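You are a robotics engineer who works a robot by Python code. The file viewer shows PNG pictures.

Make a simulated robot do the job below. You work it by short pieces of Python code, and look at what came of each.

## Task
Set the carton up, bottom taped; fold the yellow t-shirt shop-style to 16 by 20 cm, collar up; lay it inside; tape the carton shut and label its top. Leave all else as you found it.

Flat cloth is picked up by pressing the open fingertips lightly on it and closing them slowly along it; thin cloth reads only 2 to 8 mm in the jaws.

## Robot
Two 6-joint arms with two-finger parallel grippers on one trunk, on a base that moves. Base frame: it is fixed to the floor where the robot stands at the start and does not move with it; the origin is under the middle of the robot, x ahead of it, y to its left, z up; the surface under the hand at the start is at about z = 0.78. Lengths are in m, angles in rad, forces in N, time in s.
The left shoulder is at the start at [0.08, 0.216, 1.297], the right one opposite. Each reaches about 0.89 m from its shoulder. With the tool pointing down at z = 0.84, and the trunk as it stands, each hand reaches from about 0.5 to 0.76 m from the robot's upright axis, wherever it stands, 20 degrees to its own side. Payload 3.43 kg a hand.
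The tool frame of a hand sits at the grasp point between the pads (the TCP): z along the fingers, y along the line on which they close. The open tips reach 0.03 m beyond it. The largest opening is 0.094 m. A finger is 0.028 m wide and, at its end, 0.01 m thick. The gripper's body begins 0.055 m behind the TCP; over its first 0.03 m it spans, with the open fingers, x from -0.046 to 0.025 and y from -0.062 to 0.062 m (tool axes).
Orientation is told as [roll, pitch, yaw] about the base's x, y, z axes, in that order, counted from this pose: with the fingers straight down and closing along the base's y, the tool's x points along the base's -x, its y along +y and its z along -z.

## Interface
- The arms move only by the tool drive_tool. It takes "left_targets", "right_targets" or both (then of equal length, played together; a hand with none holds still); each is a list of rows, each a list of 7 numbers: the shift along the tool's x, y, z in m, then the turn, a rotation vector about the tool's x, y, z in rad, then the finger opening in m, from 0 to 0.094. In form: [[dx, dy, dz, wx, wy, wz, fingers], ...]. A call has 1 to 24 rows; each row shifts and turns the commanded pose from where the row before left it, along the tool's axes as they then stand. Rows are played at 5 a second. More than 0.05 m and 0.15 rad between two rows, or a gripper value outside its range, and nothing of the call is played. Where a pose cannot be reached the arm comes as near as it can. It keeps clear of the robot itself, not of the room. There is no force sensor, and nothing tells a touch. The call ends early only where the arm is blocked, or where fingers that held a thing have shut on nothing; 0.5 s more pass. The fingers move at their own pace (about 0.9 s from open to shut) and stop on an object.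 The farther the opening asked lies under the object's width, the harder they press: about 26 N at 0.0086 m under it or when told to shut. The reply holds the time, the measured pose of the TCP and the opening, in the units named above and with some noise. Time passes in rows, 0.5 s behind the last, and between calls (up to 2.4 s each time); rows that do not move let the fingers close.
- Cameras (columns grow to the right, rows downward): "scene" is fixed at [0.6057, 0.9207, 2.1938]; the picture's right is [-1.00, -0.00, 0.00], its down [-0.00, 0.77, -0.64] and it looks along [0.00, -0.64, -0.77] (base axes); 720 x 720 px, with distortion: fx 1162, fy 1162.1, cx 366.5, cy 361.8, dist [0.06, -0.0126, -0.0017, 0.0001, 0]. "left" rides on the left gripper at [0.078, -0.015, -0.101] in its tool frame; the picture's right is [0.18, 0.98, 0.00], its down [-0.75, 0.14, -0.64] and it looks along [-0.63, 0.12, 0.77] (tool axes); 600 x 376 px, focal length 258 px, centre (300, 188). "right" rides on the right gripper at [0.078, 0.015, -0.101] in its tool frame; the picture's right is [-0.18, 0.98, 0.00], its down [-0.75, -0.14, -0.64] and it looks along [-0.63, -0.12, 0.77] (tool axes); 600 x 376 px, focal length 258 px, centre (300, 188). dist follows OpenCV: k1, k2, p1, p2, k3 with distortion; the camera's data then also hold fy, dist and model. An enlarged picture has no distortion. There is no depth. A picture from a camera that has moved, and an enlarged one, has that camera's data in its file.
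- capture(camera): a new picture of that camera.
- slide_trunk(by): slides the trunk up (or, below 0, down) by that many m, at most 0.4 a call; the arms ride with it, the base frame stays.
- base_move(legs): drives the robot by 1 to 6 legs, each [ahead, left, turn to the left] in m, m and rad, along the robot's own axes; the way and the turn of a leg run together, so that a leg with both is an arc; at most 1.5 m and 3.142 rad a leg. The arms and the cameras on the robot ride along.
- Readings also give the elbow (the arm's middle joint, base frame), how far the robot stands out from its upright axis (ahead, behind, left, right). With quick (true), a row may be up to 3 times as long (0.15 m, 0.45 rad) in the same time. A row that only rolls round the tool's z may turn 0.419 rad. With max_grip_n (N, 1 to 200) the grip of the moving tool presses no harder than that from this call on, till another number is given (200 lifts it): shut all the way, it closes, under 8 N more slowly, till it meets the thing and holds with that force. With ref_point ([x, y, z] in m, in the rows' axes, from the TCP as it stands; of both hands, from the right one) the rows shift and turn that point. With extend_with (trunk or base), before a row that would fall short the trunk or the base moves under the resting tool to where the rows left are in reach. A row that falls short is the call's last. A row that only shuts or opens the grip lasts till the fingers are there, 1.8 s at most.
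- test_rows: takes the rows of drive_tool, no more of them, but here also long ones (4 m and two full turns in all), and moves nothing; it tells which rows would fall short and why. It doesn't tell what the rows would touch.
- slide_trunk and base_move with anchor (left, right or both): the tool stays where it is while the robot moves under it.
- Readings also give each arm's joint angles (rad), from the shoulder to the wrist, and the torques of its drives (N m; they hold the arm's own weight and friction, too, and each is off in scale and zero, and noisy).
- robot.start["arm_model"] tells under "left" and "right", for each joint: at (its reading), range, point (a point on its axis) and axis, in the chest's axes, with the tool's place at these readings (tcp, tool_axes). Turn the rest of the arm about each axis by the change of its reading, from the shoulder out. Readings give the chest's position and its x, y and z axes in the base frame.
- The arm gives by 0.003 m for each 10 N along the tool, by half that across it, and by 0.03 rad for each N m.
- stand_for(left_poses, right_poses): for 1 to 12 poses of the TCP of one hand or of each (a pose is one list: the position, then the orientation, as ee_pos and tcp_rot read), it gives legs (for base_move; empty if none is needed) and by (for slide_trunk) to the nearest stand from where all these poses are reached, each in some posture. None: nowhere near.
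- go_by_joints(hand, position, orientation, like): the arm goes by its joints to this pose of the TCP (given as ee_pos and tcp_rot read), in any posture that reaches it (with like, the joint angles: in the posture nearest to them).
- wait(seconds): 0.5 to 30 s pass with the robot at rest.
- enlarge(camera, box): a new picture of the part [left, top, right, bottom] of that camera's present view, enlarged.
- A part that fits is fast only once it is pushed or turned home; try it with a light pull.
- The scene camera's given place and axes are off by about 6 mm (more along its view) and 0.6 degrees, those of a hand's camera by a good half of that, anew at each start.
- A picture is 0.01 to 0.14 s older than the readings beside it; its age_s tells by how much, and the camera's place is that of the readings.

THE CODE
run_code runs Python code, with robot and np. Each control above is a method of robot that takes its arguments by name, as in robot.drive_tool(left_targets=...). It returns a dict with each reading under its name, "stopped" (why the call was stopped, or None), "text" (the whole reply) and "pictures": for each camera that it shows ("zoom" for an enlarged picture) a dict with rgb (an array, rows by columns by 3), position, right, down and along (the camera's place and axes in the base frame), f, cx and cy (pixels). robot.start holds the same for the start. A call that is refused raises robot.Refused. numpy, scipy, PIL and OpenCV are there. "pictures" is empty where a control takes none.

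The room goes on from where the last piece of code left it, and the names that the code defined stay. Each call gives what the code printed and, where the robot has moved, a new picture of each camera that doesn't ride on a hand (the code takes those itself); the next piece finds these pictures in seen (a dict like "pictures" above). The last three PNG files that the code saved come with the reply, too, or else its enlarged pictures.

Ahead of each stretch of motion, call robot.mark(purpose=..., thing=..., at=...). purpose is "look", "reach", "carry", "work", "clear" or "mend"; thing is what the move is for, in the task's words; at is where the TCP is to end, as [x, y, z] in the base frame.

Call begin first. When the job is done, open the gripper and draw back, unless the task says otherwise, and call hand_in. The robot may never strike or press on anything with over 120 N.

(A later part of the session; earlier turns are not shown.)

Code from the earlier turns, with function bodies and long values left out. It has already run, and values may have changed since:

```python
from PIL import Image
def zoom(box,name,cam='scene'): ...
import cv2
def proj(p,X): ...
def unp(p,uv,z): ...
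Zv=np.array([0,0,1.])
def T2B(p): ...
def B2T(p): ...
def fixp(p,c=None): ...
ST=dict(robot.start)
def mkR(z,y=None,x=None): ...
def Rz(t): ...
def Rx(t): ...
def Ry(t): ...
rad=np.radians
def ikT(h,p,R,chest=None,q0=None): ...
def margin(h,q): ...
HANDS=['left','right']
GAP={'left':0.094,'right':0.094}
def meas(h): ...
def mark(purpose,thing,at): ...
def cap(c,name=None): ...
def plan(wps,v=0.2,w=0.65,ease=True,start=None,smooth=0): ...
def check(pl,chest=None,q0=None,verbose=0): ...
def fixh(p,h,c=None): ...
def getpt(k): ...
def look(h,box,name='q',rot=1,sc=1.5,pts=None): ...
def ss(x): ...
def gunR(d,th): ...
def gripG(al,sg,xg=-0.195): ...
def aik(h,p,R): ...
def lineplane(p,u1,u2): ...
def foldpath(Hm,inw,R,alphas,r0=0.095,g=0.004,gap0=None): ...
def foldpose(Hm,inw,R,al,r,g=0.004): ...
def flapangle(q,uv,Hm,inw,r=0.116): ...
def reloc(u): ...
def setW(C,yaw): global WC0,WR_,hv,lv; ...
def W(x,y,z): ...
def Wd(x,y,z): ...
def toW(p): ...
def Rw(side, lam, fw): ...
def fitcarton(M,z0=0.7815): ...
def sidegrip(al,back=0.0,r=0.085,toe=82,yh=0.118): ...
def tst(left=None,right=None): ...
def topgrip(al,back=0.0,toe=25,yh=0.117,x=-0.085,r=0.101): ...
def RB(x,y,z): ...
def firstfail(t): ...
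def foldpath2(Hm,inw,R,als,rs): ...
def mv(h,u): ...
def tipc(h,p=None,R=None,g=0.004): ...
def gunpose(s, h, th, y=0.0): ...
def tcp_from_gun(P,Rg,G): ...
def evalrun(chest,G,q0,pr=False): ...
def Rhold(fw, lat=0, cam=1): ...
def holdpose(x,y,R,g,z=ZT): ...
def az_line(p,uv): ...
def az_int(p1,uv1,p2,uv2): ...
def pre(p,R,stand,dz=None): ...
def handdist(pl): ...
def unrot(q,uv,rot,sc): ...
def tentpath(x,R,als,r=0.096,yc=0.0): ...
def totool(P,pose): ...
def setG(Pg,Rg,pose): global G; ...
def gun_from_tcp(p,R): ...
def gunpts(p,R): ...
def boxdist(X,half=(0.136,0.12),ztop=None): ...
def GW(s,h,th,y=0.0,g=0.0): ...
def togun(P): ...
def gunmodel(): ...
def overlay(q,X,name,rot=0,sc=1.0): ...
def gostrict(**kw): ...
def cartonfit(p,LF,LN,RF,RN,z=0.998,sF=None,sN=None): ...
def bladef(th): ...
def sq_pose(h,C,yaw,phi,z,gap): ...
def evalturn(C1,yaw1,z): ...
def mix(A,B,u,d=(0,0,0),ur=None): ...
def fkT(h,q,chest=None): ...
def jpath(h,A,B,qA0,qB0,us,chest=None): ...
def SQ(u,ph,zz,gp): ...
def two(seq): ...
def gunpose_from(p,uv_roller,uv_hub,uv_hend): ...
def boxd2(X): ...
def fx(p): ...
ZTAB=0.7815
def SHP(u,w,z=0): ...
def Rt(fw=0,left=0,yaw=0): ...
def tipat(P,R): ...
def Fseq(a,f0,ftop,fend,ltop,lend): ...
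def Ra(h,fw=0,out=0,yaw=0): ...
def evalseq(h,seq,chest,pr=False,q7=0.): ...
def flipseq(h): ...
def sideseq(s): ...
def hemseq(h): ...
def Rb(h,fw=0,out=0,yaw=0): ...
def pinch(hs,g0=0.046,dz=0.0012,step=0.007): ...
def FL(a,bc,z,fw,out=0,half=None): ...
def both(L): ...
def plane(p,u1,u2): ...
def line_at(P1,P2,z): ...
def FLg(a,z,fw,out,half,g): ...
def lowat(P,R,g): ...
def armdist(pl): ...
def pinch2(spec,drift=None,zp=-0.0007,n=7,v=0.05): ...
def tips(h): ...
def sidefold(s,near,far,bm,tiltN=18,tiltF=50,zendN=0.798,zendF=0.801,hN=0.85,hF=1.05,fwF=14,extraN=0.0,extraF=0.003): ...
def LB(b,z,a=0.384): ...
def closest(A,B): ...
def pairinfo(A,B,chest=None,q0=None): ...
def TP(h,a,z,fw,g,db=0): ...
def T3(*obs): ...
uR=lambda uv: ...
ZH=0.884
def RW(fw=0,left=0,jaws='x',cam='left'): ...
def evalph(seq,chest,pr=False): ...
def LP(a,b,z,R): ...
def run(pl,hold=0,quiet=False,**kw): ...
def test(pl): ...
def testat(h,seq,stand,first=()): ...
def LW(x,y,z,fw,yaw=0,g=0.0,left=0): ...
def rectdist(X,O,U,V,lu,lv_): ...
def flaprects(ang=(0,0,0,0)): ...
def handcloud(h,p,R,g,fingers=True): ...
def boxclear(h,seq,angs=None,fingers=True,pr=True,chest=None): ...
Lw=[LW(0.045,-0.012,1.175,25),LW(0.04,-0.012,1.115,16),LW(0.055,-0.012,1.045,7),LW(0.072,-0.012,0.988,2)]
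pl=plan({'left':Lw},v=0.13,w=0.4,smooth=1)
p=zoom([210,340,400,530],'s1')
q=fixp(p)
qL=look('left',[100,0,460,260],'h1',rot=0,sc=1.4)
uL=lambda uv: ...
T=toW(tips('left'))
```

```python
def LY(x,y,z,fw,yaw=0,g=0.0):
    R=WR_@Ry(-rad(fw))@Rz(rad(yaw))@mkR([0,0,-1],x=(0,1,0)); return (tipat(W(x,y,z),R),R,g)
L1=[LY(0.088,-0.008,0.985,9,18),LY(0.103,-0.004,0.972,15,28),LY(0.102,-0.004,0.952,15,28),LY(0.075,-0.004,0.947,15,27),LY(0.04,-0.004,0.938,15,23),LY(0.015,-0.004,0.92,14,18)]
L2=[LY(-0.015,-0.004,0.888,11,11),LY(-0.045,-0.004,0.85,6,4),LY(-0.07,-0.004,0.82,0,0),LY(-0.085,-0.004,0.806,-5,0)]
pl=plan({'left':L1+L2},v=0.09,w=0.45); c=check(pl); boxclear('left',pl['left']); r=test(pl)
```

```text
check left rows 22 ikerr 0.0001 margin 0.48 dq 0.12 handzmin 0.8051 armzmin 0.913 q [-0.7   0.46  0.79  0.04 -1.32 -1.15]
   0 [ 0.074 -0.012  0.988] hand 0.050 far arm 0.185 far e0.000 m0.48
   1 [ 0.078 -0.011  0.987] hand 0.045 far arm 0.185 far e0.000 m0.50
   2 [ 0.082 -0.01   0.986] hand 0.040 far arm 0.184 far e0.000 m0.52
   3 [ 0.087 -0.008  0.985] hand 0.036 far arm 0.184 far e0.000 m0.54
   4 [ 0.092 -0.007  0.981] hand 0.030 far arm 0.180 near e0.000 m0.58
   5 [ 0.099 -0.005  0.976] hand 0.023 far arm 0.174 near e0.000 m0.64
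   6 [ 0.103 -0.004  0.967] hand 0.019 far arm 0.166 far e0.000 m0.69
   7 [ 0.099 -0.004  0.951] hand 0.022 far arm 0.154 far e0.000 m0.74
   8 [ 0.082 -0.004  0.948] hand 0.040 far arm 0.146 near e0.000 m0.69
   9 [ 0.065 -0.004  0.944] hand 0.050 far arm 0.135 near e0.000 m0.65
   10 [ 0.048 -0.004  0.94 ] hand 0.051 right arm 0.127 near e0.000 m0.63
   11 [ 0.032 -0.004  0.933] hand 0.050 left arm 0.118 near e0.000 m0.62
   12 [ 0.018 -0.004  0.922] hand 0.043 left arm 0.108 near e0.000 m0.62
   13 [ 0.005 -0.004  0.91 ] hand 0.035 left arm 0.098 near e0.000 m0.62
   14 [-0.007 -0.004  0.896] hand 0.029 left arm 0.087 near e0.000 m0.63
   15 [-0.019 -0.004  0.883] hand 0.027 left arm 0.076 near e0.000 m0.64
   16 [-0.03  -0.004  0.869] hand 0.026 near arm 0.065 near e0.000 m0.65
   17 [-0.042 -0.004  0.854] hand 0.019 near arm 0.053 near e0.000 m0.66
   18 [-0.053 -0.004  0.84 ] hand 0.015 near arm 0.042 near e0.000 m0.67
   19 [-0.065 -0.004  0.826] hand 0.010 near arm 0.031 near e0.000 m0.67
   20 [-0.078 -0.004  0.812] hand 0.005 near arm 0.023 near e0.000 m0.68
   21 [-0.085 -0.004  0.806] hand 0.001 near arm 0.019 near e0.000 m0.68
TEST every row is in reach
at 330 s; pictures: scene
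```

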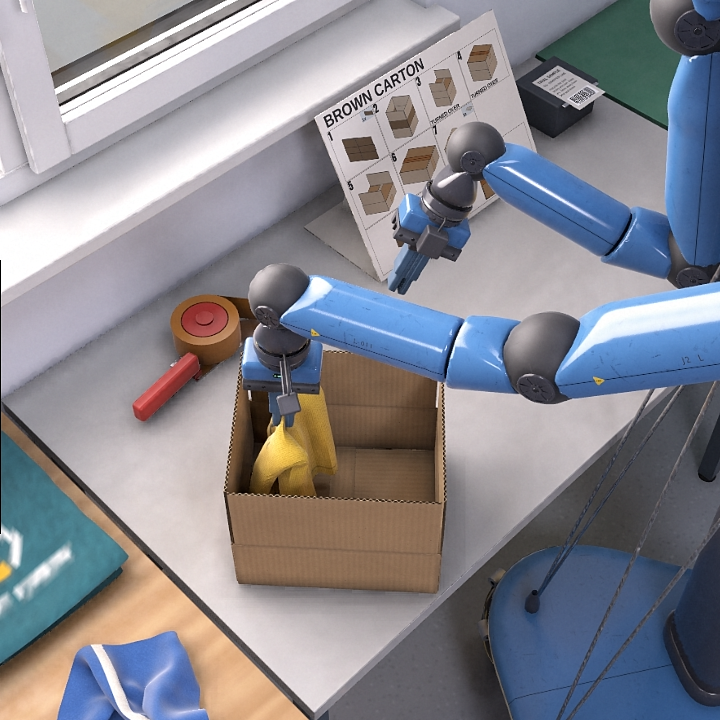

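```python
pl=plan({'left':L1},v=[0.1,0.1,0.07,0.09,0.09,0.09],w=0.5); c=check(pl)
r=run(pl)
p=zoom([210,340,400,530],'s1'); q=fixp(p)
qL=look('left',[120,0,520,260],'h1',rot=0,sc=1.4)
```

```text
check left rows 14 ikerr 0.0001 margin 0.48 dq 0.11 handzmin 0.9167 armzmin 1.024 q [-0.69  0.43  1.18 -0.1  -1.39 -0.84]
left p [0.4524 0.4855 0.9489] err mm [ 0.2  1.1 -0.2] rot err [-0.003  0.001  0.003] gap 0.0043 q [-0.68  0.44  1.18 -0.1  -1.39 -0.83] tau [-0.46 22.54  7.11 -0.04  0.24  0.08]
right p [0.5517 0.2582 1.0423] err mm [-0.3  0.8  0. ] rot err [0. 0. 0.] gap 0.004 q [ 0.53 -0.3   2.3   0.31 -1.62 -1.8 ] tau [-1.23  4.1   5.   -0.06  0.18 -0.16]
t 332.8 chest [0.0891 0.097  1.4848] yaw 59.6 stopped None
at 333 s; pictures: scene, s1.png, h1.png
```

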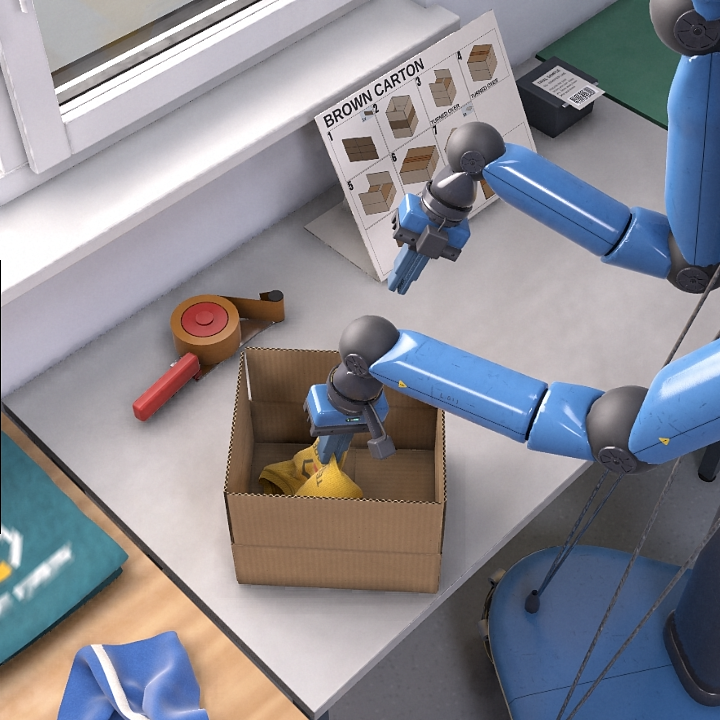

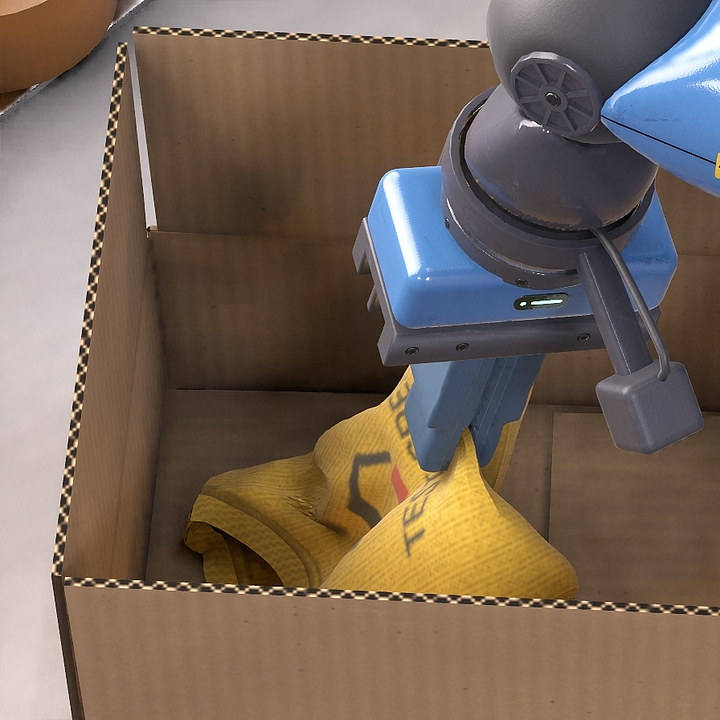

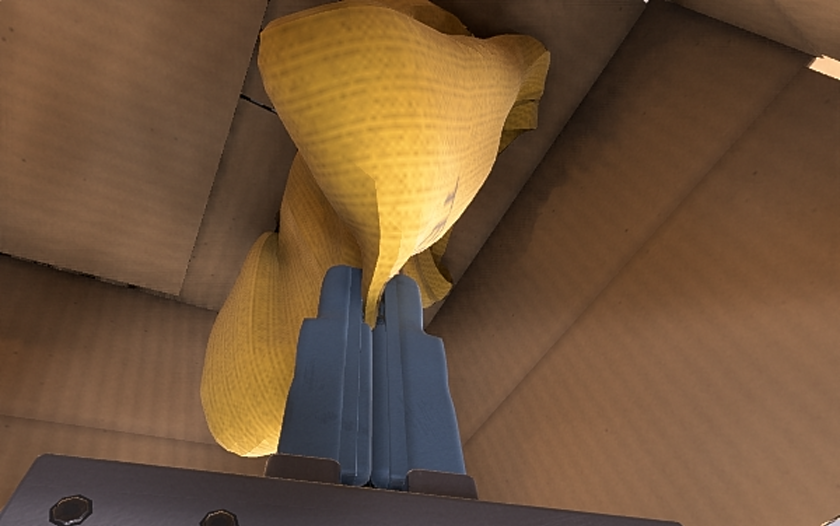

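```python
L2=[LY(-0.018,-0.004,0.89,10,11),LY(-0.048,-0.004,0.853,4,4),LY(-0.070,-0.004,0.822,-3,0),LY(-0.082,-0.004,0.806,-7,0)]
pl=plan({'left':L2},v=0.09,w=0.45); c=check(pl); boxclear('left',pl['left'][-4:])
r=run(pl)
p=zoom([230,340,460,530],'s1'); q=fixp(p)
qL=fixh(cap('left'),'left')
```

```text
check left rows 9 ikerr 0.0001 margin 0.61 dq 0.13 handzmin 0.8048 armzmin 0.913 q [-0.69  0.51  0.69  0.05 -1.32 -1.16]
   0 [-0.054 -0.004  0.844] hand 0.018 near arm 0.048 near e0.000 m0.63
   1 [-0.065 -0.004  0.829] hand 0.015 near arm 0.038 near e0.000 m0.65
   2 [-0.076 -0.004  0.814] hand 0.010 near arm 0.030 near e0.000 m0.67
   3 [-0.082 -0.004  0.806] hand 0.007 near arm 0.026 near e0.000 m0.65
left p [0.3899 0.4255 0.8354] err mm [-0.4  0.9 -0.4] rot err [ 0.006 -0.001 -0.002] gap 0.0043 q [-0.7   0.51  0.7   0.05 -1.32 -1.16] tau [-1.09 20.21  6.75  0.13 -0.23  0.07]
right p [0.5516 0.2582 1.0423] err mm [-0.4  0.8  0. ] rot err [0. 0. 0.] gap 0.004 q [ 0.53 -0.3   2.3   0.31 -1.62 -1.8 ] tau [-0.68  3.58  4.92 -0.02  0.16 -0.2 ]
t 335.5 chest [0.0889 0.097  1.4848] yaw 59.6 stopped None
at 336 s; pictures: scene, s1.png, left.png
```

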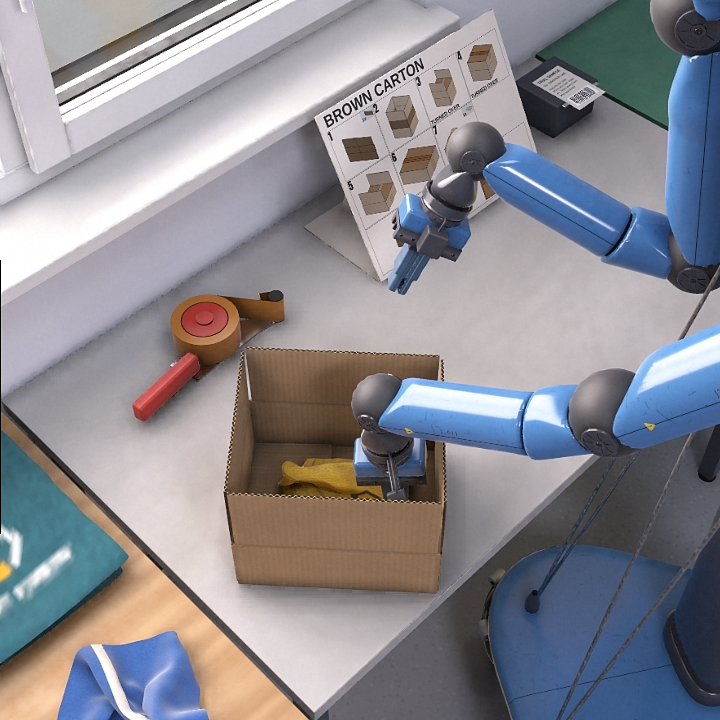

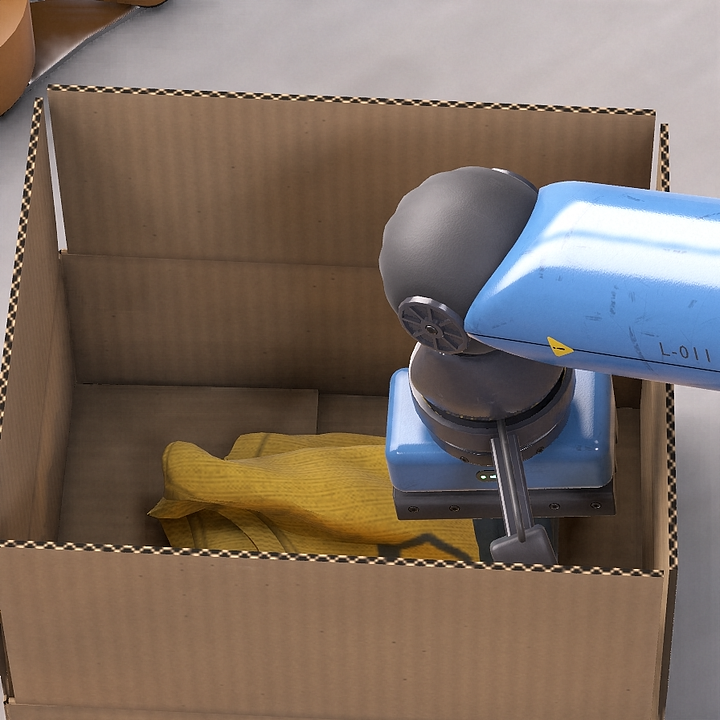

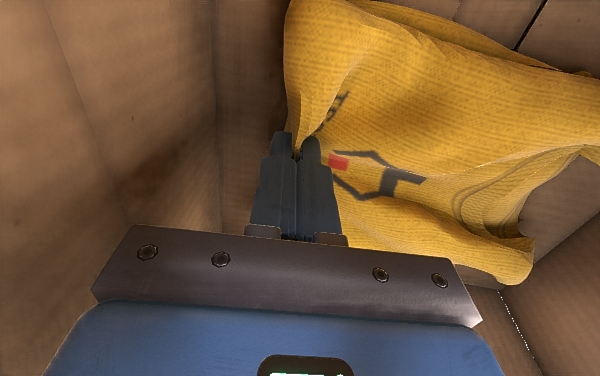

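```python
def orthoW(p,x0,x1,y0,y1,z,res=0.0005,name=None,grid=0.02):
    A=np.arange(x1,x0,-res); B=np.arange(y1,y0,-res); aa,bb=np.meshgrid(A,B,indexing='ij')
    X=T2B(np.stack([aa.ravel(),bb.ravel(),np.full(aa.size,z)],1)@WR_.T+WC0)
    uv=proj(p,X).reshape(len(A),len(B),2).astype(np.float32)
    uv[((X-np.array(p['position']))@np.array(p['along'])).reshape(len(A),len(B))<=0.01]=-10
    im=np.ascontiguousarray(cv2.remap(p['rgb'],uv[...,0],uv[...,1],cv2.INTER_CUBIC)); ov=im.copy()
    if grid:
        for k in range(int(np.ceil(x0/grid)),int(np.floor(x1/grid))+1):
            r=int(round((x1-k*grid)/res)); cv2.line(ov,(0,r),(im.shape[1],r),(0,0,255),1)
            if k%2==0:
                for I in(im,ov): cv2.putText(I,'%.2f'%(k*grid),(0,r-2),0,0.4,(255,255,255),1)
        for k in range(int(np.ceil(y0/grid)),int(np.floor(y1/grid))+1):
            c=int(round((y1-k*grid)/res)); cv2.line(ov,(c,0),(c,im.shape[0]),(0,0,255),1)
            if k%2==0:
                for I in(im,ov): cv2.putText(I,'%.2f'%(k*grid),(c+1,12),0,0.4,(255,255,255),1)
        im=cv2.addWeighted(im,0.78,ov,0.22,0)
    if name: Image.fromarray(im).save(name+'.png')
    return im
Image.fromarray(np.hstack([orthoW(x,-0.15,0.15,-0.13,0.13,0.80) for x in(q,qL)])).save('o2.png')
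```

```text
at 336 s; pictures: o2.png
```

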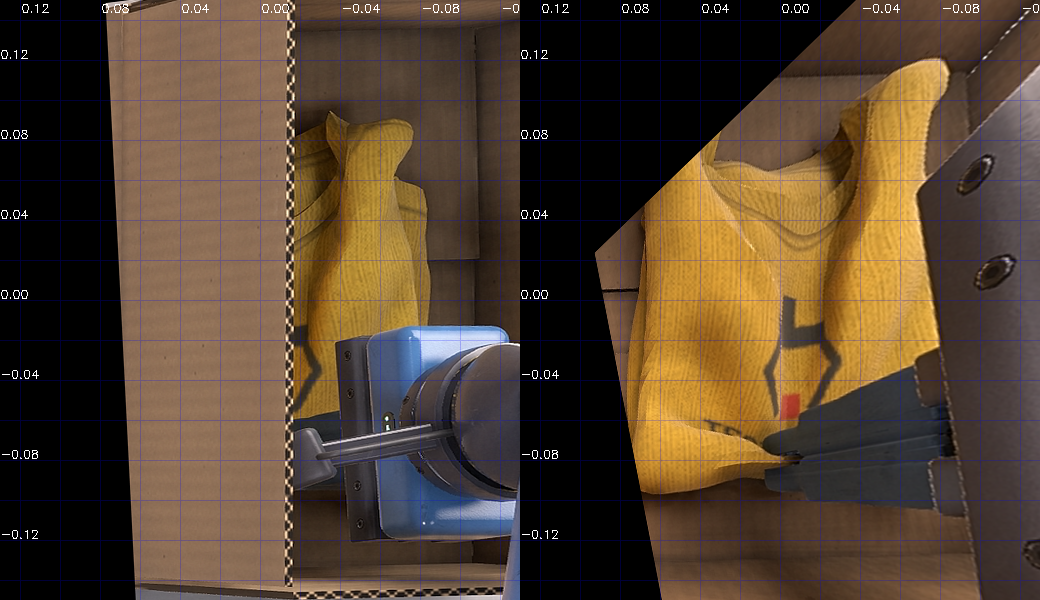

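```python
g1=0.026
seq=[LY(-0.083,-0.004,0.807,-8,0,g1),LY(-0.086,-0.004,0.808,-10,0,g1),LY(-0.091,-0.004,0.813,-12,0,g1),LY(-0.093,-0.004,0.826,-13,0,g1),LY(-0.088,-0.004,0.848,-11,0,g1)]
st={'left':seq[-1]}; GAP['left']=g1
pl2=plan({'left':[LW(-0.06,0.0,0.90,-5,0,0.04,1),LW(-0.025,0.012,0.955,1,0,0.07,4),LW(0.012,0.025,1.0,5,0,0.094,6)]},v=0.17,w=0.5,start=st,smooth=1); GAP['left']=0.0
pl={'left':seq+pl2['left']}; c=check(pl); d=boxclear('left',pl['left'])
assert d.min()>0.003 and c['left'][1]<0.002
mark('clear','folded t-shirt: let go in the carton',pl['left'][-1][0])
r=run(pl)
p=zoom([230,340,460,530],'s1'); q=fixp(p)
qL=look('left',[140,0,460,240],'h1',rot=0,sc=1.5)
Image.fromarray(np.hstack([orthoW(x,-0.15,0.15,-0.13,0.13,0.80) for x in(q,qL)])).save('o2.png')
```

```text
check left rows 12 ikerr 0.0000 margin 0.24 dq 0.18 handzmin 0.8038 armzmin 0.914 q [-0.65  0.53  1.28 -0.13 -1.77 -1.21]
   0 [-0.083 -0.004  0.807] hand 0.008 near arm 0.028 near e0.000 m0.63
   1 [-0.086 -0.004  0.808] hand 0.008 near arm 0.032 near e0.000 m0.58
   2 [-0.091 -0.004  0.813] hand 0.006 near arm 0.036 near e0.000 m0.58
   3 [-0.093 -0.004  0.826] hand 0.006 near arm 0.044 near e0.000 m0.56
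   4 [-0.088 -0.004  0.848] hand 0.008 near arm 0.056 near e0.000 m0.47
   5 [-0.079 -0.003  0.865] hand 0.014 near arm 0.070 near e0.000 m0.42
   6 [-0.066 -0.     0.888] hand 0.022 near arm 0.088 near e0.000 m0.38
   7 [-0.05   0.004  0.914] hand 0.033 near arm 0.108 near e0.000 m0.33
   8 [-0.034  0.009  0.94 ] hand 0.050 near arm 0.126 near e0.000 m0.30
   9 [-0.016  0.015  0.965] hand 0.064 near arm 0.143 near e0.000 m0.27
   10 [0.    0.021 0.985] hand 0.074 near arm 0.156 near e0.000 m0.25
   11 [0.012 0.025 1.   ] hand 0.068 far arm 0.164 near e0.000 m0.24
left p [0.4347 0.5045 1.0285] err mm [-0.7  0.4 -1.2] rot err [-0.004  0.002 -0.003] gap 0.094 q [-0.65  0.53  1.28 -0.13 -1.77 -1.22] tau [-0.56 23.54  7.59 -0.23  0.12  0.06]
right p [0.5518 0.2583 1.0422] err mm [-0.2  1.  -0.1] rot err [0. 0. 0.] gap 0.004 q [ 0.53 -0.3   2.3   0.31 -1.62 -1.8 ] tau [-0.4   4.15  4.82 -0.02  0.17 -0.15]
t 339.3 chest [0.0893 0.0971 1.4848] yaw 59.6 stopped None
at 339 s; pictures: scene, s1.png, h1.png, o2.png
```

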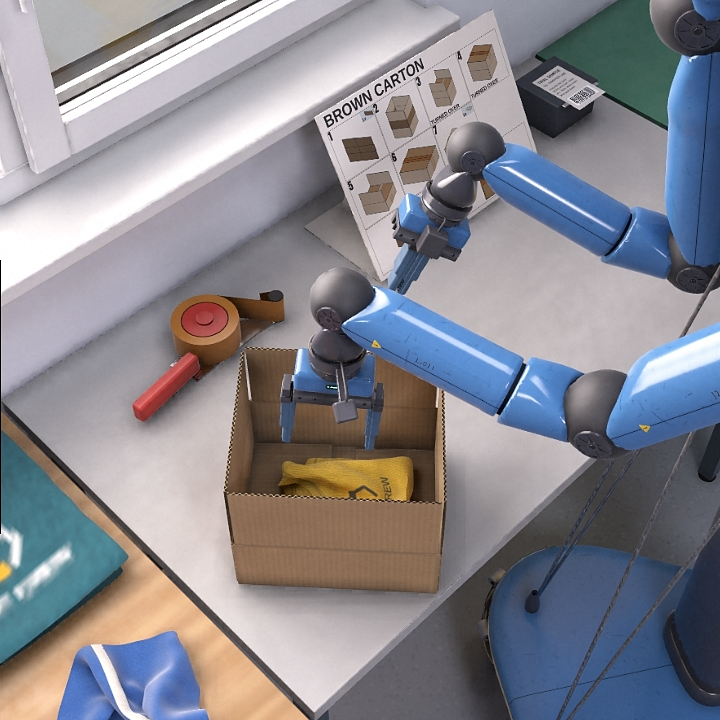

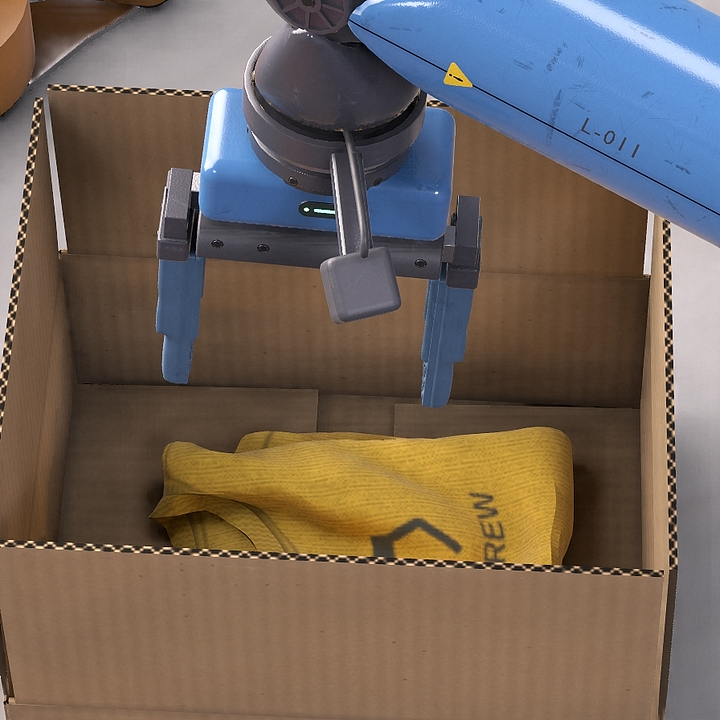

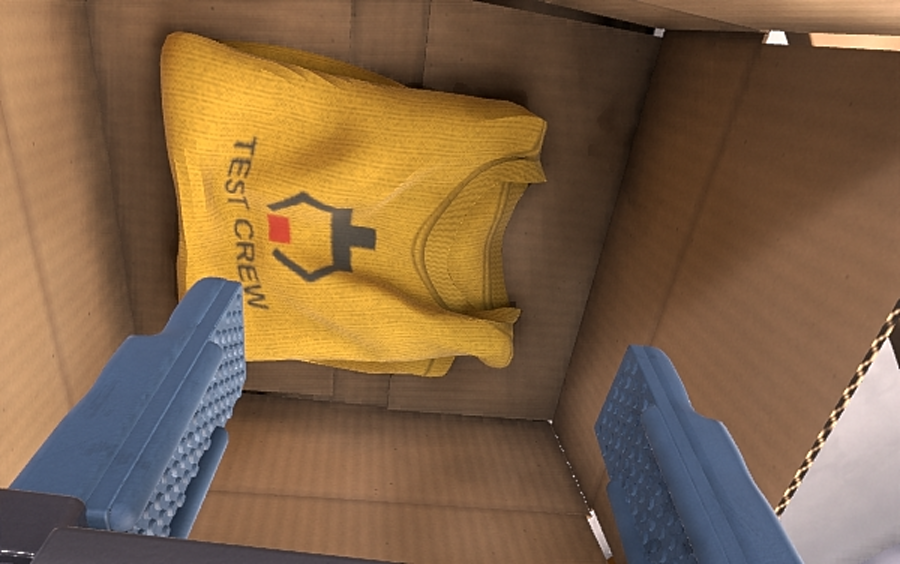

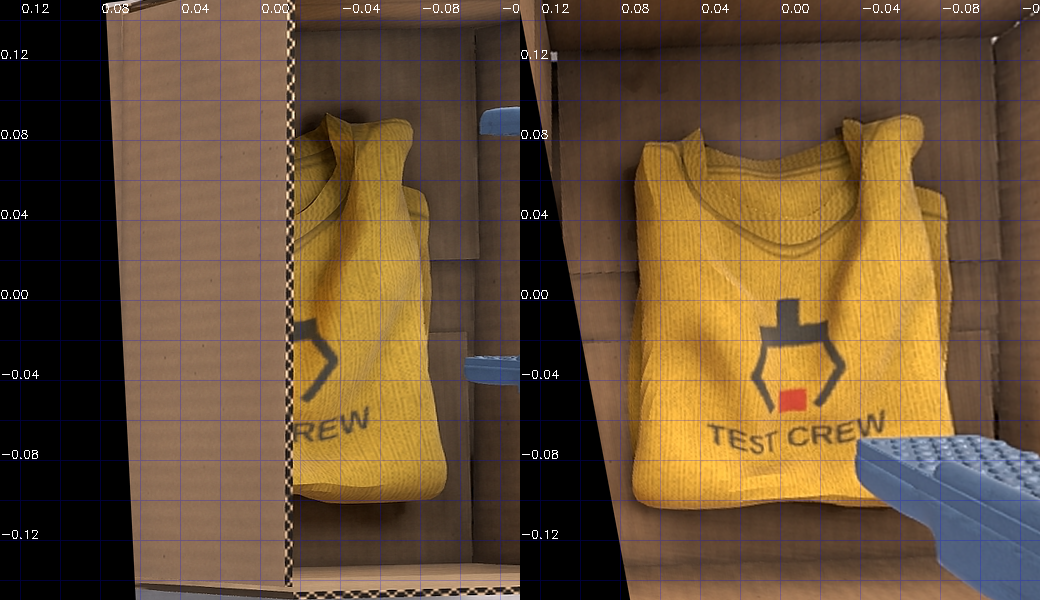

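```python
uL=lambda uv:(qL,unrot(qL,uv,0,1.5))
for nm,obs in [('collar R tip',[(q,(149,516)),uL((521,310))]),('shoulder R',[(q,(167,446)),uL((509,363))]),('hem R',[(q,(240,436)),uL((445,376))]),('W',[(q,(473,495)),uL((250,308))]),('logo',[(q,(420,520)),uL((310,279))]),('floor pt',[(q,(318,390)),uL((388,408))])]:
    X,e=T3(*obs); print(nm,toW(X).round(4),e)
for z in(0.80,0.81,0.82): print(z,'fold edge',toW(B2T(unp(q,(574,470),z))[0]).round(4),toW(B2T(unp(qL,unrot(qL,(162,80),0,1.5),z))[0]).round(4),'collar L tip',toW(B2T(unp(qL,unrot(qL,(546,181),0,1.5),z))[0]).round(4),'left',toW(B2T(unp(qL,unrot(qL,(185,32),0,1.5),z))[0]).round(4))
pc=zoom([200,320,480,600],'s1'); qc=fixp(pc)
for uv,z in [((98,678),ZTAB),((610,701),ZTAB)]: print(uv,toW(B2T(unp(qc,uv,z))[0]).round(4))
```

```text
collar R tip [ 0.0927 -0.0336  0.798 ] [0.0013 0.0013]
shoulder R [ 0.0862 -0.0579  0.8206] [0.0005 0.0005]
hem R [ 0.0562 -0.0882  0.7884] [0.0005 0.0005]
W [-0.0582 -0.041   0.821 ] [0.0038 0.0038]
logo [-0.0315 -0.0239  0.8196] [0.0004 0.0004]
floor pt [ 0.0214 -0.1134  0.7937] [0.0001 0.0001]
0.8 fold edge [-0.1013 -0.0689  0.8   ] [-0.1035  0.0534  0.8   ] collar L tip [0.0862 0.0402 0.8   ] left [-0.0924  0.074   0.8   ]
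0.81 fold edge [-0.1011 -0.0619  0.81  ] [-0.1007  0.0546  0.81  ] collar L tip [0.0834 0.0419 0.81  ] left [-0.0899  0.0746  0.81  ]
0.82 fold edge [-0.101  -0.0549  0.82  ] [-0.098   0.0558  0.82  ] collar L tip [0.0805 0.0435 0.82  ] left [-0.0875  0.0752  0.82  ]
(98, 678) [0.1337 0.1189 0.7815]
(610, 701) [-0.1389  0.1189  0.7815]
at 339 s; pictures: s1.png
```

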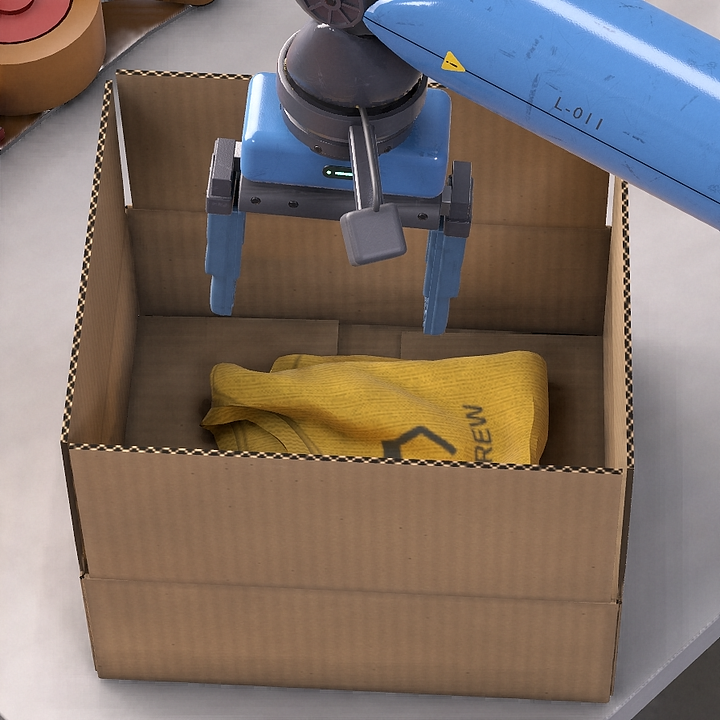

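```python
HING={'near':(np.array([-0.1350,0,ZH]),np.array([1.,0,0])),'far':(np.array([0.1345,0,ZH]),np.array([-1.,0,0])),'left':(np.array([0,0.1185,ZH+0.002]),np.array([0,-1.,0])),'right':(np.array([0,-0.1185,ZH+0.002]),np.array([0,1.,0]))}
def pushpath(flap,along,als,Rs,gs,r0,side=0,off=0.002,t=0.008):
    """TCP poses whose fingertip corner rolls on the flap's outer face; side: which finger (tool y sign), 0 both; along: place along the hinge (W x or y)"""
    Hm,inw=HING[flap]; ax=np.abs(np.cross(Zv,inw)); out=[]; r=r0; kp=None; rs=[]
    for al,R,g in zip(als,Rs,gs):
        ys=(-g/2-t,g/2+t) if side==0 else (side*g/2,side*(g/2+t))
        Rw_=WR_.T@R; C=np.array([[x,y,0.03] for x in(-0.013,0.013) for y in ys])@Rw_.T
        a=rad(al); u=inw*np.sin(a)+Zv*np.cos(a); n=-inw*np.cos(a)+Zv*np.sin(a)
        d=C@n; k=int(np.argmin(d))
        if kp is not None and d[kp]<d[k]+1e-5: k=kp
        if kp is not None and k!=kp: r+=(C[k]-C[kp])@u
        kp=k; p=Hm+u*r+n*off-C[k]; p=p+ax*(along-(p+0.03*Rw_[:,2])@ax); out.append((W(*p),R,g)); rs.append(round(r,3))
    print(flap,'r',rs); return out
aL=[0,4,11,19,28,38,48,58,68,78,86,92]; aR=[0,5,15,28,43,58,71,82,89,92,92,92]
FL=pushpath('far',0.065,aL,[RW(4*(1-a/92)) for a in aL],[0.094]*len(aL),0.086,side=1)
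FR=pushpath('near',-0.04,aR,[RW(20+16*a/92,0,cam='near') for a in aR],[0.004]*len(aR),0.090)
def sh(x,d): return (x[0]+Wd(*d),x[1],x[2])
def RWy(fw,left,yaw): return WR_@Ry(-rad(fw))@Rx(rad(left))@Rz(rad(yaw))@mkR([0,0,-1],x=(-1,0,0))
def PW(x,y,z,R,g): return (tipat(W(x,y,z),R),R,g)
La=[LW(0.05,0.04,1.022,6,0,0.094,3),sh(FL[0],(0.0,-0.005,0.058)),sh(FL[0],(0.014,0,0.035)),sh(FL[0],(0.008,0,0.002))]
Ra_=[PW(-0.10,-0.19,1.03,RWy(20,10,65),0.004),PW(-0.15,-0.12,1.03,RWy(19,5,30),0.004),PW(-0.17,-0.06,1.005,RWy(20,1,6),0.004),sh(FR[0],(-0.008,0,0.002))]
plA=plan({'left':La,'right':Ra_},v=0.17,w=0.7,smooth=1)
plB={'left':FL,'right':FR}; pl={h:plA[h]+plB[h] for h in HANDS}
c=check(pl); print(armdist(pl)); r=test(pl)
nA=len(plA['left']); angs=[(0,0,0,0)]*nA+[(b,a,0,0) for a,b in zip(aL,aR)]
for h in HANDS: print(h); boxclear(h,pl[h][:nA],angs[:nA]); boxclear(h,pl[h][nA:],angs[nA:],fingers=False)
from scipy.spatial.distance import cdist
print('hands',[round(cdist(handcloud('left',*a),handcloud('right',*b)).min(),3) for a,b in zip(FL,FR)])
print('near finger to near flap',[round(rectdist(toW(np.array([[x,-y,0.03] for x in(-0.014,0.014) for y in(0.047,0.051,0.055)])@a[1].T+a[0]),*flaprects((b,0,0,0))['near']).min(),3) for a,b in zip(FL,aR)])
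```

```text
far r [0.086, 0.086, 0.086, 0.086, 0.086, 0.086, 0.086, 0.086, 0.086, 0.086, 0.086, np.float64(0.078)]
near r [0.09, 0.09, 0.09, 0.09, 0.09, 0.09, np.float64(0.065), np.float64(0.065), np.float64(0.065), np.float64(0.065), np.float64(0.065), np.float64(0.065)]
check left rows 25 ikerr 0.0000 margin 0.24 dq 0.07 handzmin 0.8833 armzmin 0.991 q [-0.53  0.51  0.96  0.   -1.47 -1.31]
check right rows 25 ikerr 0.0001 margin 0.09 dq 0.26 handzmin 0.8832 armzmin 0.970 q [-0.48 -0.26  1.81 -0.46 -1.11  0.87]
[0.168 0.171 0.175 0.18  0.184 0.173 0.163 0.153 0.141 0.13  0.118 0.102 0.094 0.088 0.085 0.08  0.077 0.075 0.056 0.043 0.036 0.03  0.024 0.025 0.03 ]
TEST every row is in reach
left
   0 [0.019 0.028 1.004] hand 0.061 far arm 0.167 near e0.000 m0.24
   1 [0.029 0.032 1.01 ] hand 0.052 far arm 0.171 near e0.000 m0.25
   2 [0.041 0.036 1.016] hand 0.044 far arm 0.176 near e0.000 m0.26
   3 [0.051 0.041 1.021] hand 0.038 far arm 0.180 near e0.000 m0.27
   4 [0.061 0.045 1.023] hand 0.032 far arm 0.184 near e0.000 m0.28
   5 [0.07  0.05  1.023] hand 0.029 far arm 0.188 near e0.000 m0.30
   6 [0.079 0.054 1.024] hand 0.027 far arm 0.193 near e0.000 m0.32
   7 [0.087 0.058 1.023] hand 0.025 far arm 0.198 near e0.000 m0.34
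   8 [0.093 0.061 1.018] hand 0.021 far arm 0.200 near e0.000 m0.37
   9 [0.098 0.063 1.011] hand 0.017 far arm 0.201 left e0.000 m0.41
   10 [0.101 0.064 1.   ] hand 0.013 far arm 0.191 far e0.000 m0.46
   11 [0.1   0.065 0.984] hand 0.011 far arm 0.176 far e0.000 m0.51
   12 [0.098 0.065 0.969] hand 0.008 far arm 0.161 far e0.000 m0.56
   0 [0.09  0.065 0.967] hand 0.055 left arm 0.159 left e0.000 m0.53
   1 [0.084 0.065 0.967] hand 0.055 left arm 0.159 left e0.000 m0.51
   2 [0.073 0.065 0.966] hand 0.054 left arm 0.158 left e0.000 m0.47
   3 [0.061 0.065 0.963] hand 0.053 left arm 0.156 left e0.000 m0.44
   4 [0.049 0.065 0.959] hand 0.049 left arm 0.151 left e0.000 m0.42
   5 [0.036 0.065 0.951] hand 0.043 left arm 0.144 left e0.000 m0.40
   6 [0.025 0.065 0.941] hand 0.037 left arm 0.135 left e0.000 m0.41
   7 [0.016 0.065 0.93 ] hand 0.031 left arm 0.124 left e0.000 m0.42
   8 [0.009 0.065 0.917] hand 0.029 left arm 0.112 left e0.000 m0.44
   9 [0.004 0.065 0.903] hand 0.022 left arm 0.099 left e0.000 m0.48
   10 [0.002 0.065 0.892] hand 0.012 left arm 0.089 left e0.000 m0.51
   11 [0.001 0.065 0.883] hand 0.007 left arm 0.081 left e0.000 m0.54
right
   0 [-0.072 -0.223  1.018] hand 0.092 right arm 0.217 right e0.000 m0.25
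   1 [-0.081 -0.212  1.022] hand 0.081 right arm 0.218 right e0.000 m0.22
   2 [-0.092 -0.2    1.026] hand 0.070 right arm 0.219 right e0.000 m0.18
   3 [-0.103 -0.186  1.029] hand 0.059 right arm 0.220 right e0.000 m0.16
   4 [-0.114 -0.171  1.03 ] hand 0.047 right arm 0.220 right e0.000 m0.13
   5 [-0.125 -0.155  1.03 ] hand 0.037 right arm 0.218 right e0.000 m0.11
   6 [-0.136 -0.139  1.03 ] hand 0.033 right arm 0.218 right e0.000 m0.09
   7 [-0.147 -0.123  1.028] hand 0.032 near arm 0.217 right e0.000 m0.09
   8 [-0.155 -0.105  1.023] hand 0.028 near arm 0.214 near e0.000 m0.11
   9 [-0.161 -0.085  1.016] hand 0.023 near arm 0.210 near e0.000 m0.15
   10 [-0.165 -0.066  1.004] hand 0.018 near arm 0.202 near e0.000 m0.21
   11 [-0.163 -0.051  0.987] hand 0.014 near arm 0.186 near e0.000 m0.28
   12 [-0.157 -0.04   0.972] hand 0.010 near arm 0.169 near e0.000 m0.35
   0 [-0.149 -0.04   0.97 ] hand 0.061 near arm 0.164 near e0.000 m0.37
   1 [-0.141 -0.04   0.969] hand 0.062 near arm 0.165 near e0.000 m0.38
   2 [-0.126 -0.04   0.966] hand 0.055 right arm 0.165 right e0.000 m0.41
   3 [-0.106 -0.04   0.959] hand 0.042 right arm 0.151 right e0.000 m0.46
   4 [-0.087 -0.04   0.945] hand 0.028 right arm 0.133 right e0.000 m0.53
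   5 [-0.071 -0.04   0.927] hand 0.022 right arm 0.112 right e0.000 m0.61
   6 [-0.063 -0.04   0.914] hand 0.022 right arm 0.099 right e0.000 m0.67
   7 [-0.06  -0.04   0.902] hand 0.023 right arm 0.089 right e0.000 m0.71
   8 [-0.06  -0.04   0.895] hand 0.022 right arm 0.083 right e0.000 m0.74
   9 [-0.06  -0.04   0.891] hand 0.022 right arm 0.081 right e0.000 m0.76
   10 [-0.06  -0.04   0.891] hand 0.022 right arm 0.081 right e0.000 m0.76
   11 [-0.06  -0.04   0.891] hand 0.022 right arm 0.081 right e0.000 m0.76
hands [np.float64(0.159), np.float64(0.147), np.float64(0.125), np.float64(0.099), np.float64(0.074), np.float64(0.052), np.float64(0.039), np.float64(0.032), np.float64(0.025), np.float64(0.02), np.float64(0.019), np.float64(0.019)]
near finger to near flap [np.float64(0.169), np.float64(0.156), np.float64(0.127), np.float64(0.09), np.float64(0.051), np.float64(0.017), np.float64(0.018), np.float64(0.03), np.float64(0.031), np.float64(0.022), np.float64(0.01), np.float64(0.002)]
at 339 s; pictures: scene
```

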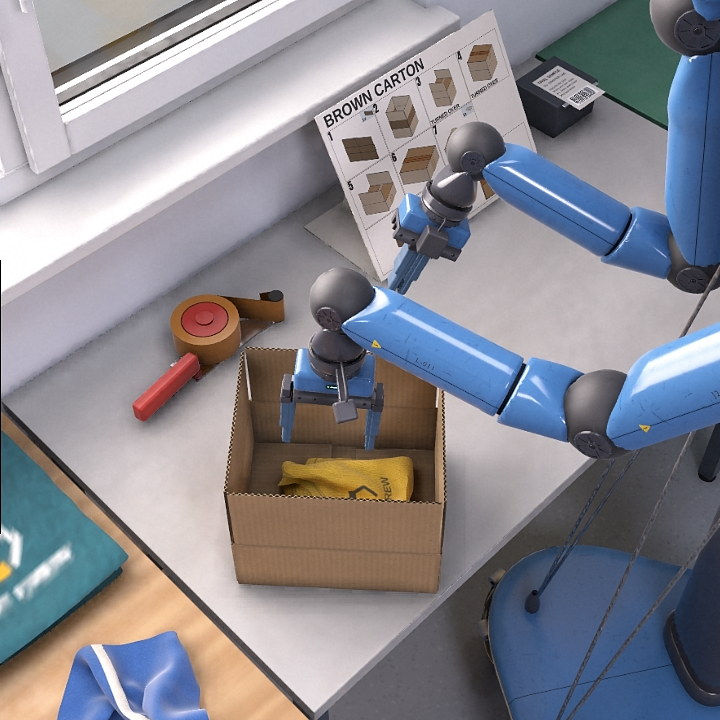

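```python
p=zoom([270,330,410,470],'s1'); q=fixp(p); im=p['rgb'].copy(); pp,RR=meas('left')
def dot(P,c):
    u=proj(q,T2B(pp+RR@np.array(P)))[0]; cv2.circle(im,(int(u[0]),int(u[1])),3,c,-1)
dot([0.078,-0.015,-0.101],(255,0,0))
for dx in(-0.018,0.018):
    for dy in(-0.02,0.02):
        dot([0.078+dx,-0.015+dy,-0.101+0.012],(0,255,0)); dot([0.078+dx,-0.015+dy,-0.101-0.03],(255,255,0))
for y in(-0.047,0.047):
    for x in(-0.014,0.014): dot([x,y,0.03],(255,0,255))
    dot([0.025,y,-0.055],(0,255,255))
Image.fromarray(im).save('s1.png')
```

```text
at 339 s; pictures: s1.png
```

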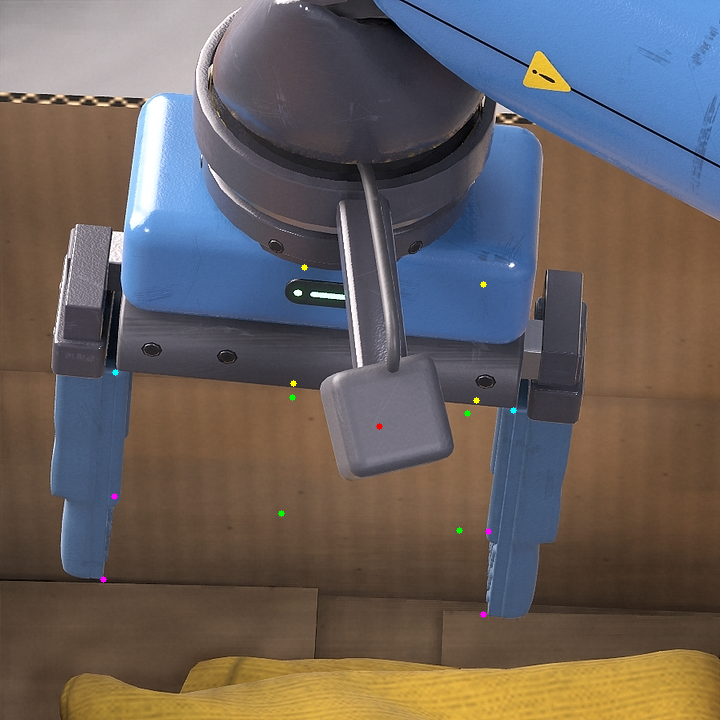

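```python
mark('reach','carton: short top flaps',FL[0][0])
r=run(plA,quiet=True)
if not r['stopped']:
    mark('work','carton: fold the short top flaps in',FL[-1][0])
    r=run(plB)
pc=zoom([200,320,480,600],'s1'); qc=fixp(pc)
qL=fixh(cap('left'),'left'); qR=fixh(cap('right'),'right')
```

```text
left p [0.4031 0.5292 0.9195] err mm [ 3.3 -0.5  6.2] rot err [-0.002 -0.002  0.007] gap 0.0932 q [-0.53  0.52  0.96  0.   -1.48 -1.31] tau [ 3.89 12.6   3.24 -1.41 -0.28 -0.15]
right p [0.416  0.3999 0.9181] err mm [0.1 0.5 2.4] rot err [0.001 0.003 0.   ] gap 0.0041 q [-0.48 -0.26  1.82 -0.46 -1.11  0.86] tau [-0.6   3.03  4.2  -0.48 -0.36 -0.24]
t 345.9 chest [0.0895 0.0954 1.4848] yaw 59.5 stopped None
at 346 s; pictures: scene, s1.png, left.png, right.png
```

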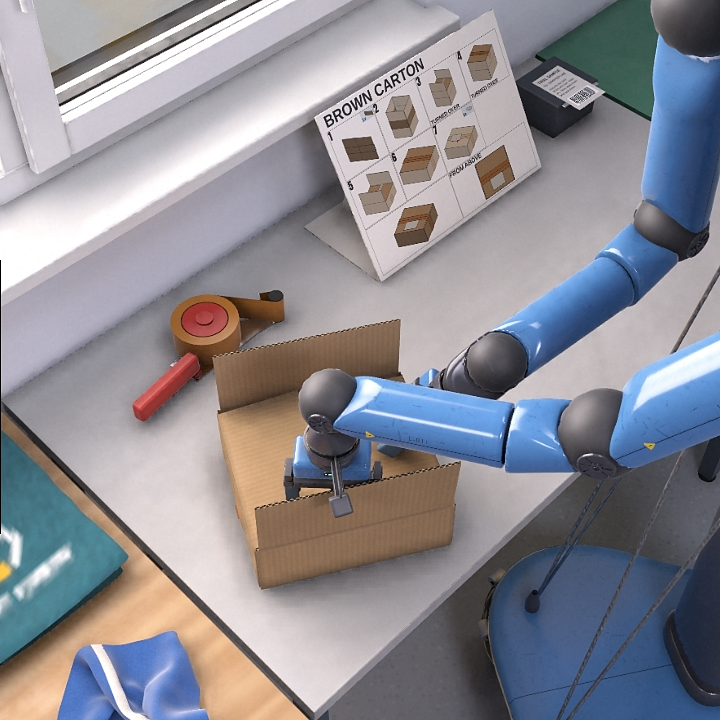

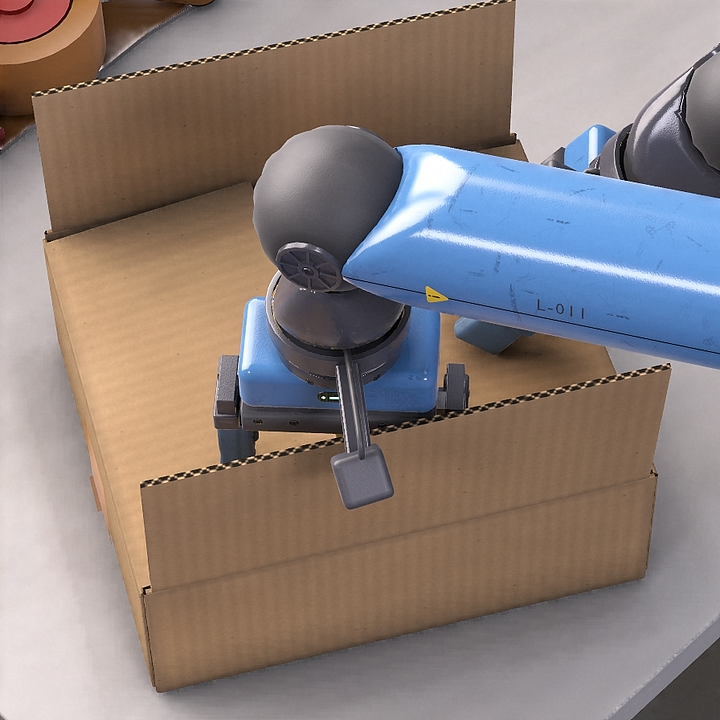

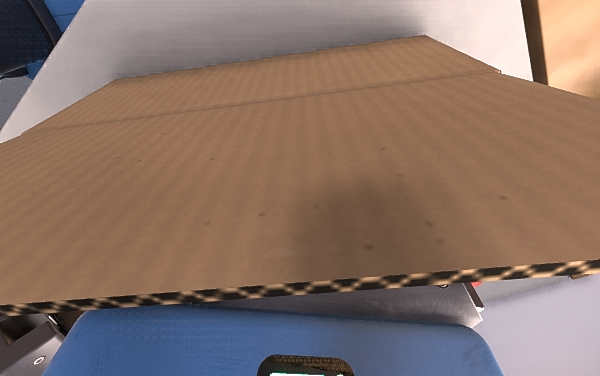

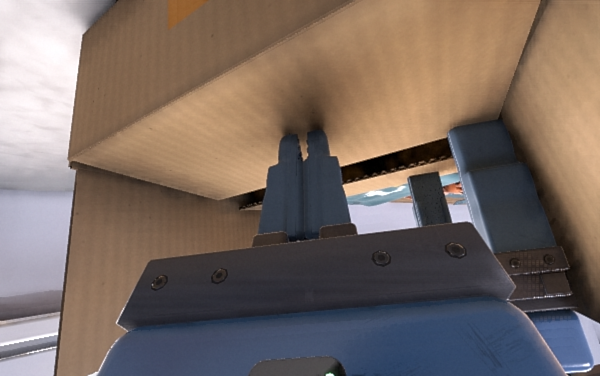

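```python
cc,dy=cartonfit(qc,(141,486),(670,367),(33,95),(515,-1),z=1.0)
for uv,z in [((159,692),ZTAB),((645,579),ZTAB),((146,591),0.884),((657,472),0.884),((45,236),0.884),((517,137),0.884)]:
    print(uv,toW(B2T(unp(qc,uv,z))[0]).round(4))
for h in HANDS:
    pp,RR=meas(h); g=ST[h+'_finger_gap']; print(h,toW(np.array([[x,y,0.03] for x in(-0.014,0.014) for y in(-g/2-0.004,g/2+0.004)])@RR.T+pp).round(4))
p=zoom([320,430,420,530],'s1'); q=fixp(p)
qR=look('right',[330,60,600,376],'h2',rot=2,sc=1.5)
```

```text
[0.0925 0.1379 1.    ]
[-0.1572  0.0566  1.    ]
[ 0.1764 -0.101   1.    ]
[-0.0741 -0.1819  1.    ]
centre [ 0.0094 -0.0221  1.    ] long dir 17.96 short dir 19.27
(159, 692) [0.1003 0.1256 0.7815]
(645, 579) [-0.1571  0.0432  0.7815]
(146, 591) [0.0999 0.1255 0.884 ]
(657, 472) [-0.1577  0.0411  0.884 ]
(45, 236) [ 0.1809 -0.0972  0.884 ]
(517, 137) [-0.0779 -0.1815  0.884 ]
left [[-0.047   0.0479  0.8895]
 [ 0.0542  0.0486  0.8895]
 [-0.0472  0.0759  0.8895]
 [ 0.054   0.0766  0.8895]]
right [[-0.0481 -0.0457  0.902 ]
 [-0.0481 -0.0336  0.902 ]
 [-0.0707 -0.0457  0.8856]
 [-0.0707 -0.0336  0.8856]]
at 346 s; pictures: s1.png, h2.png
```

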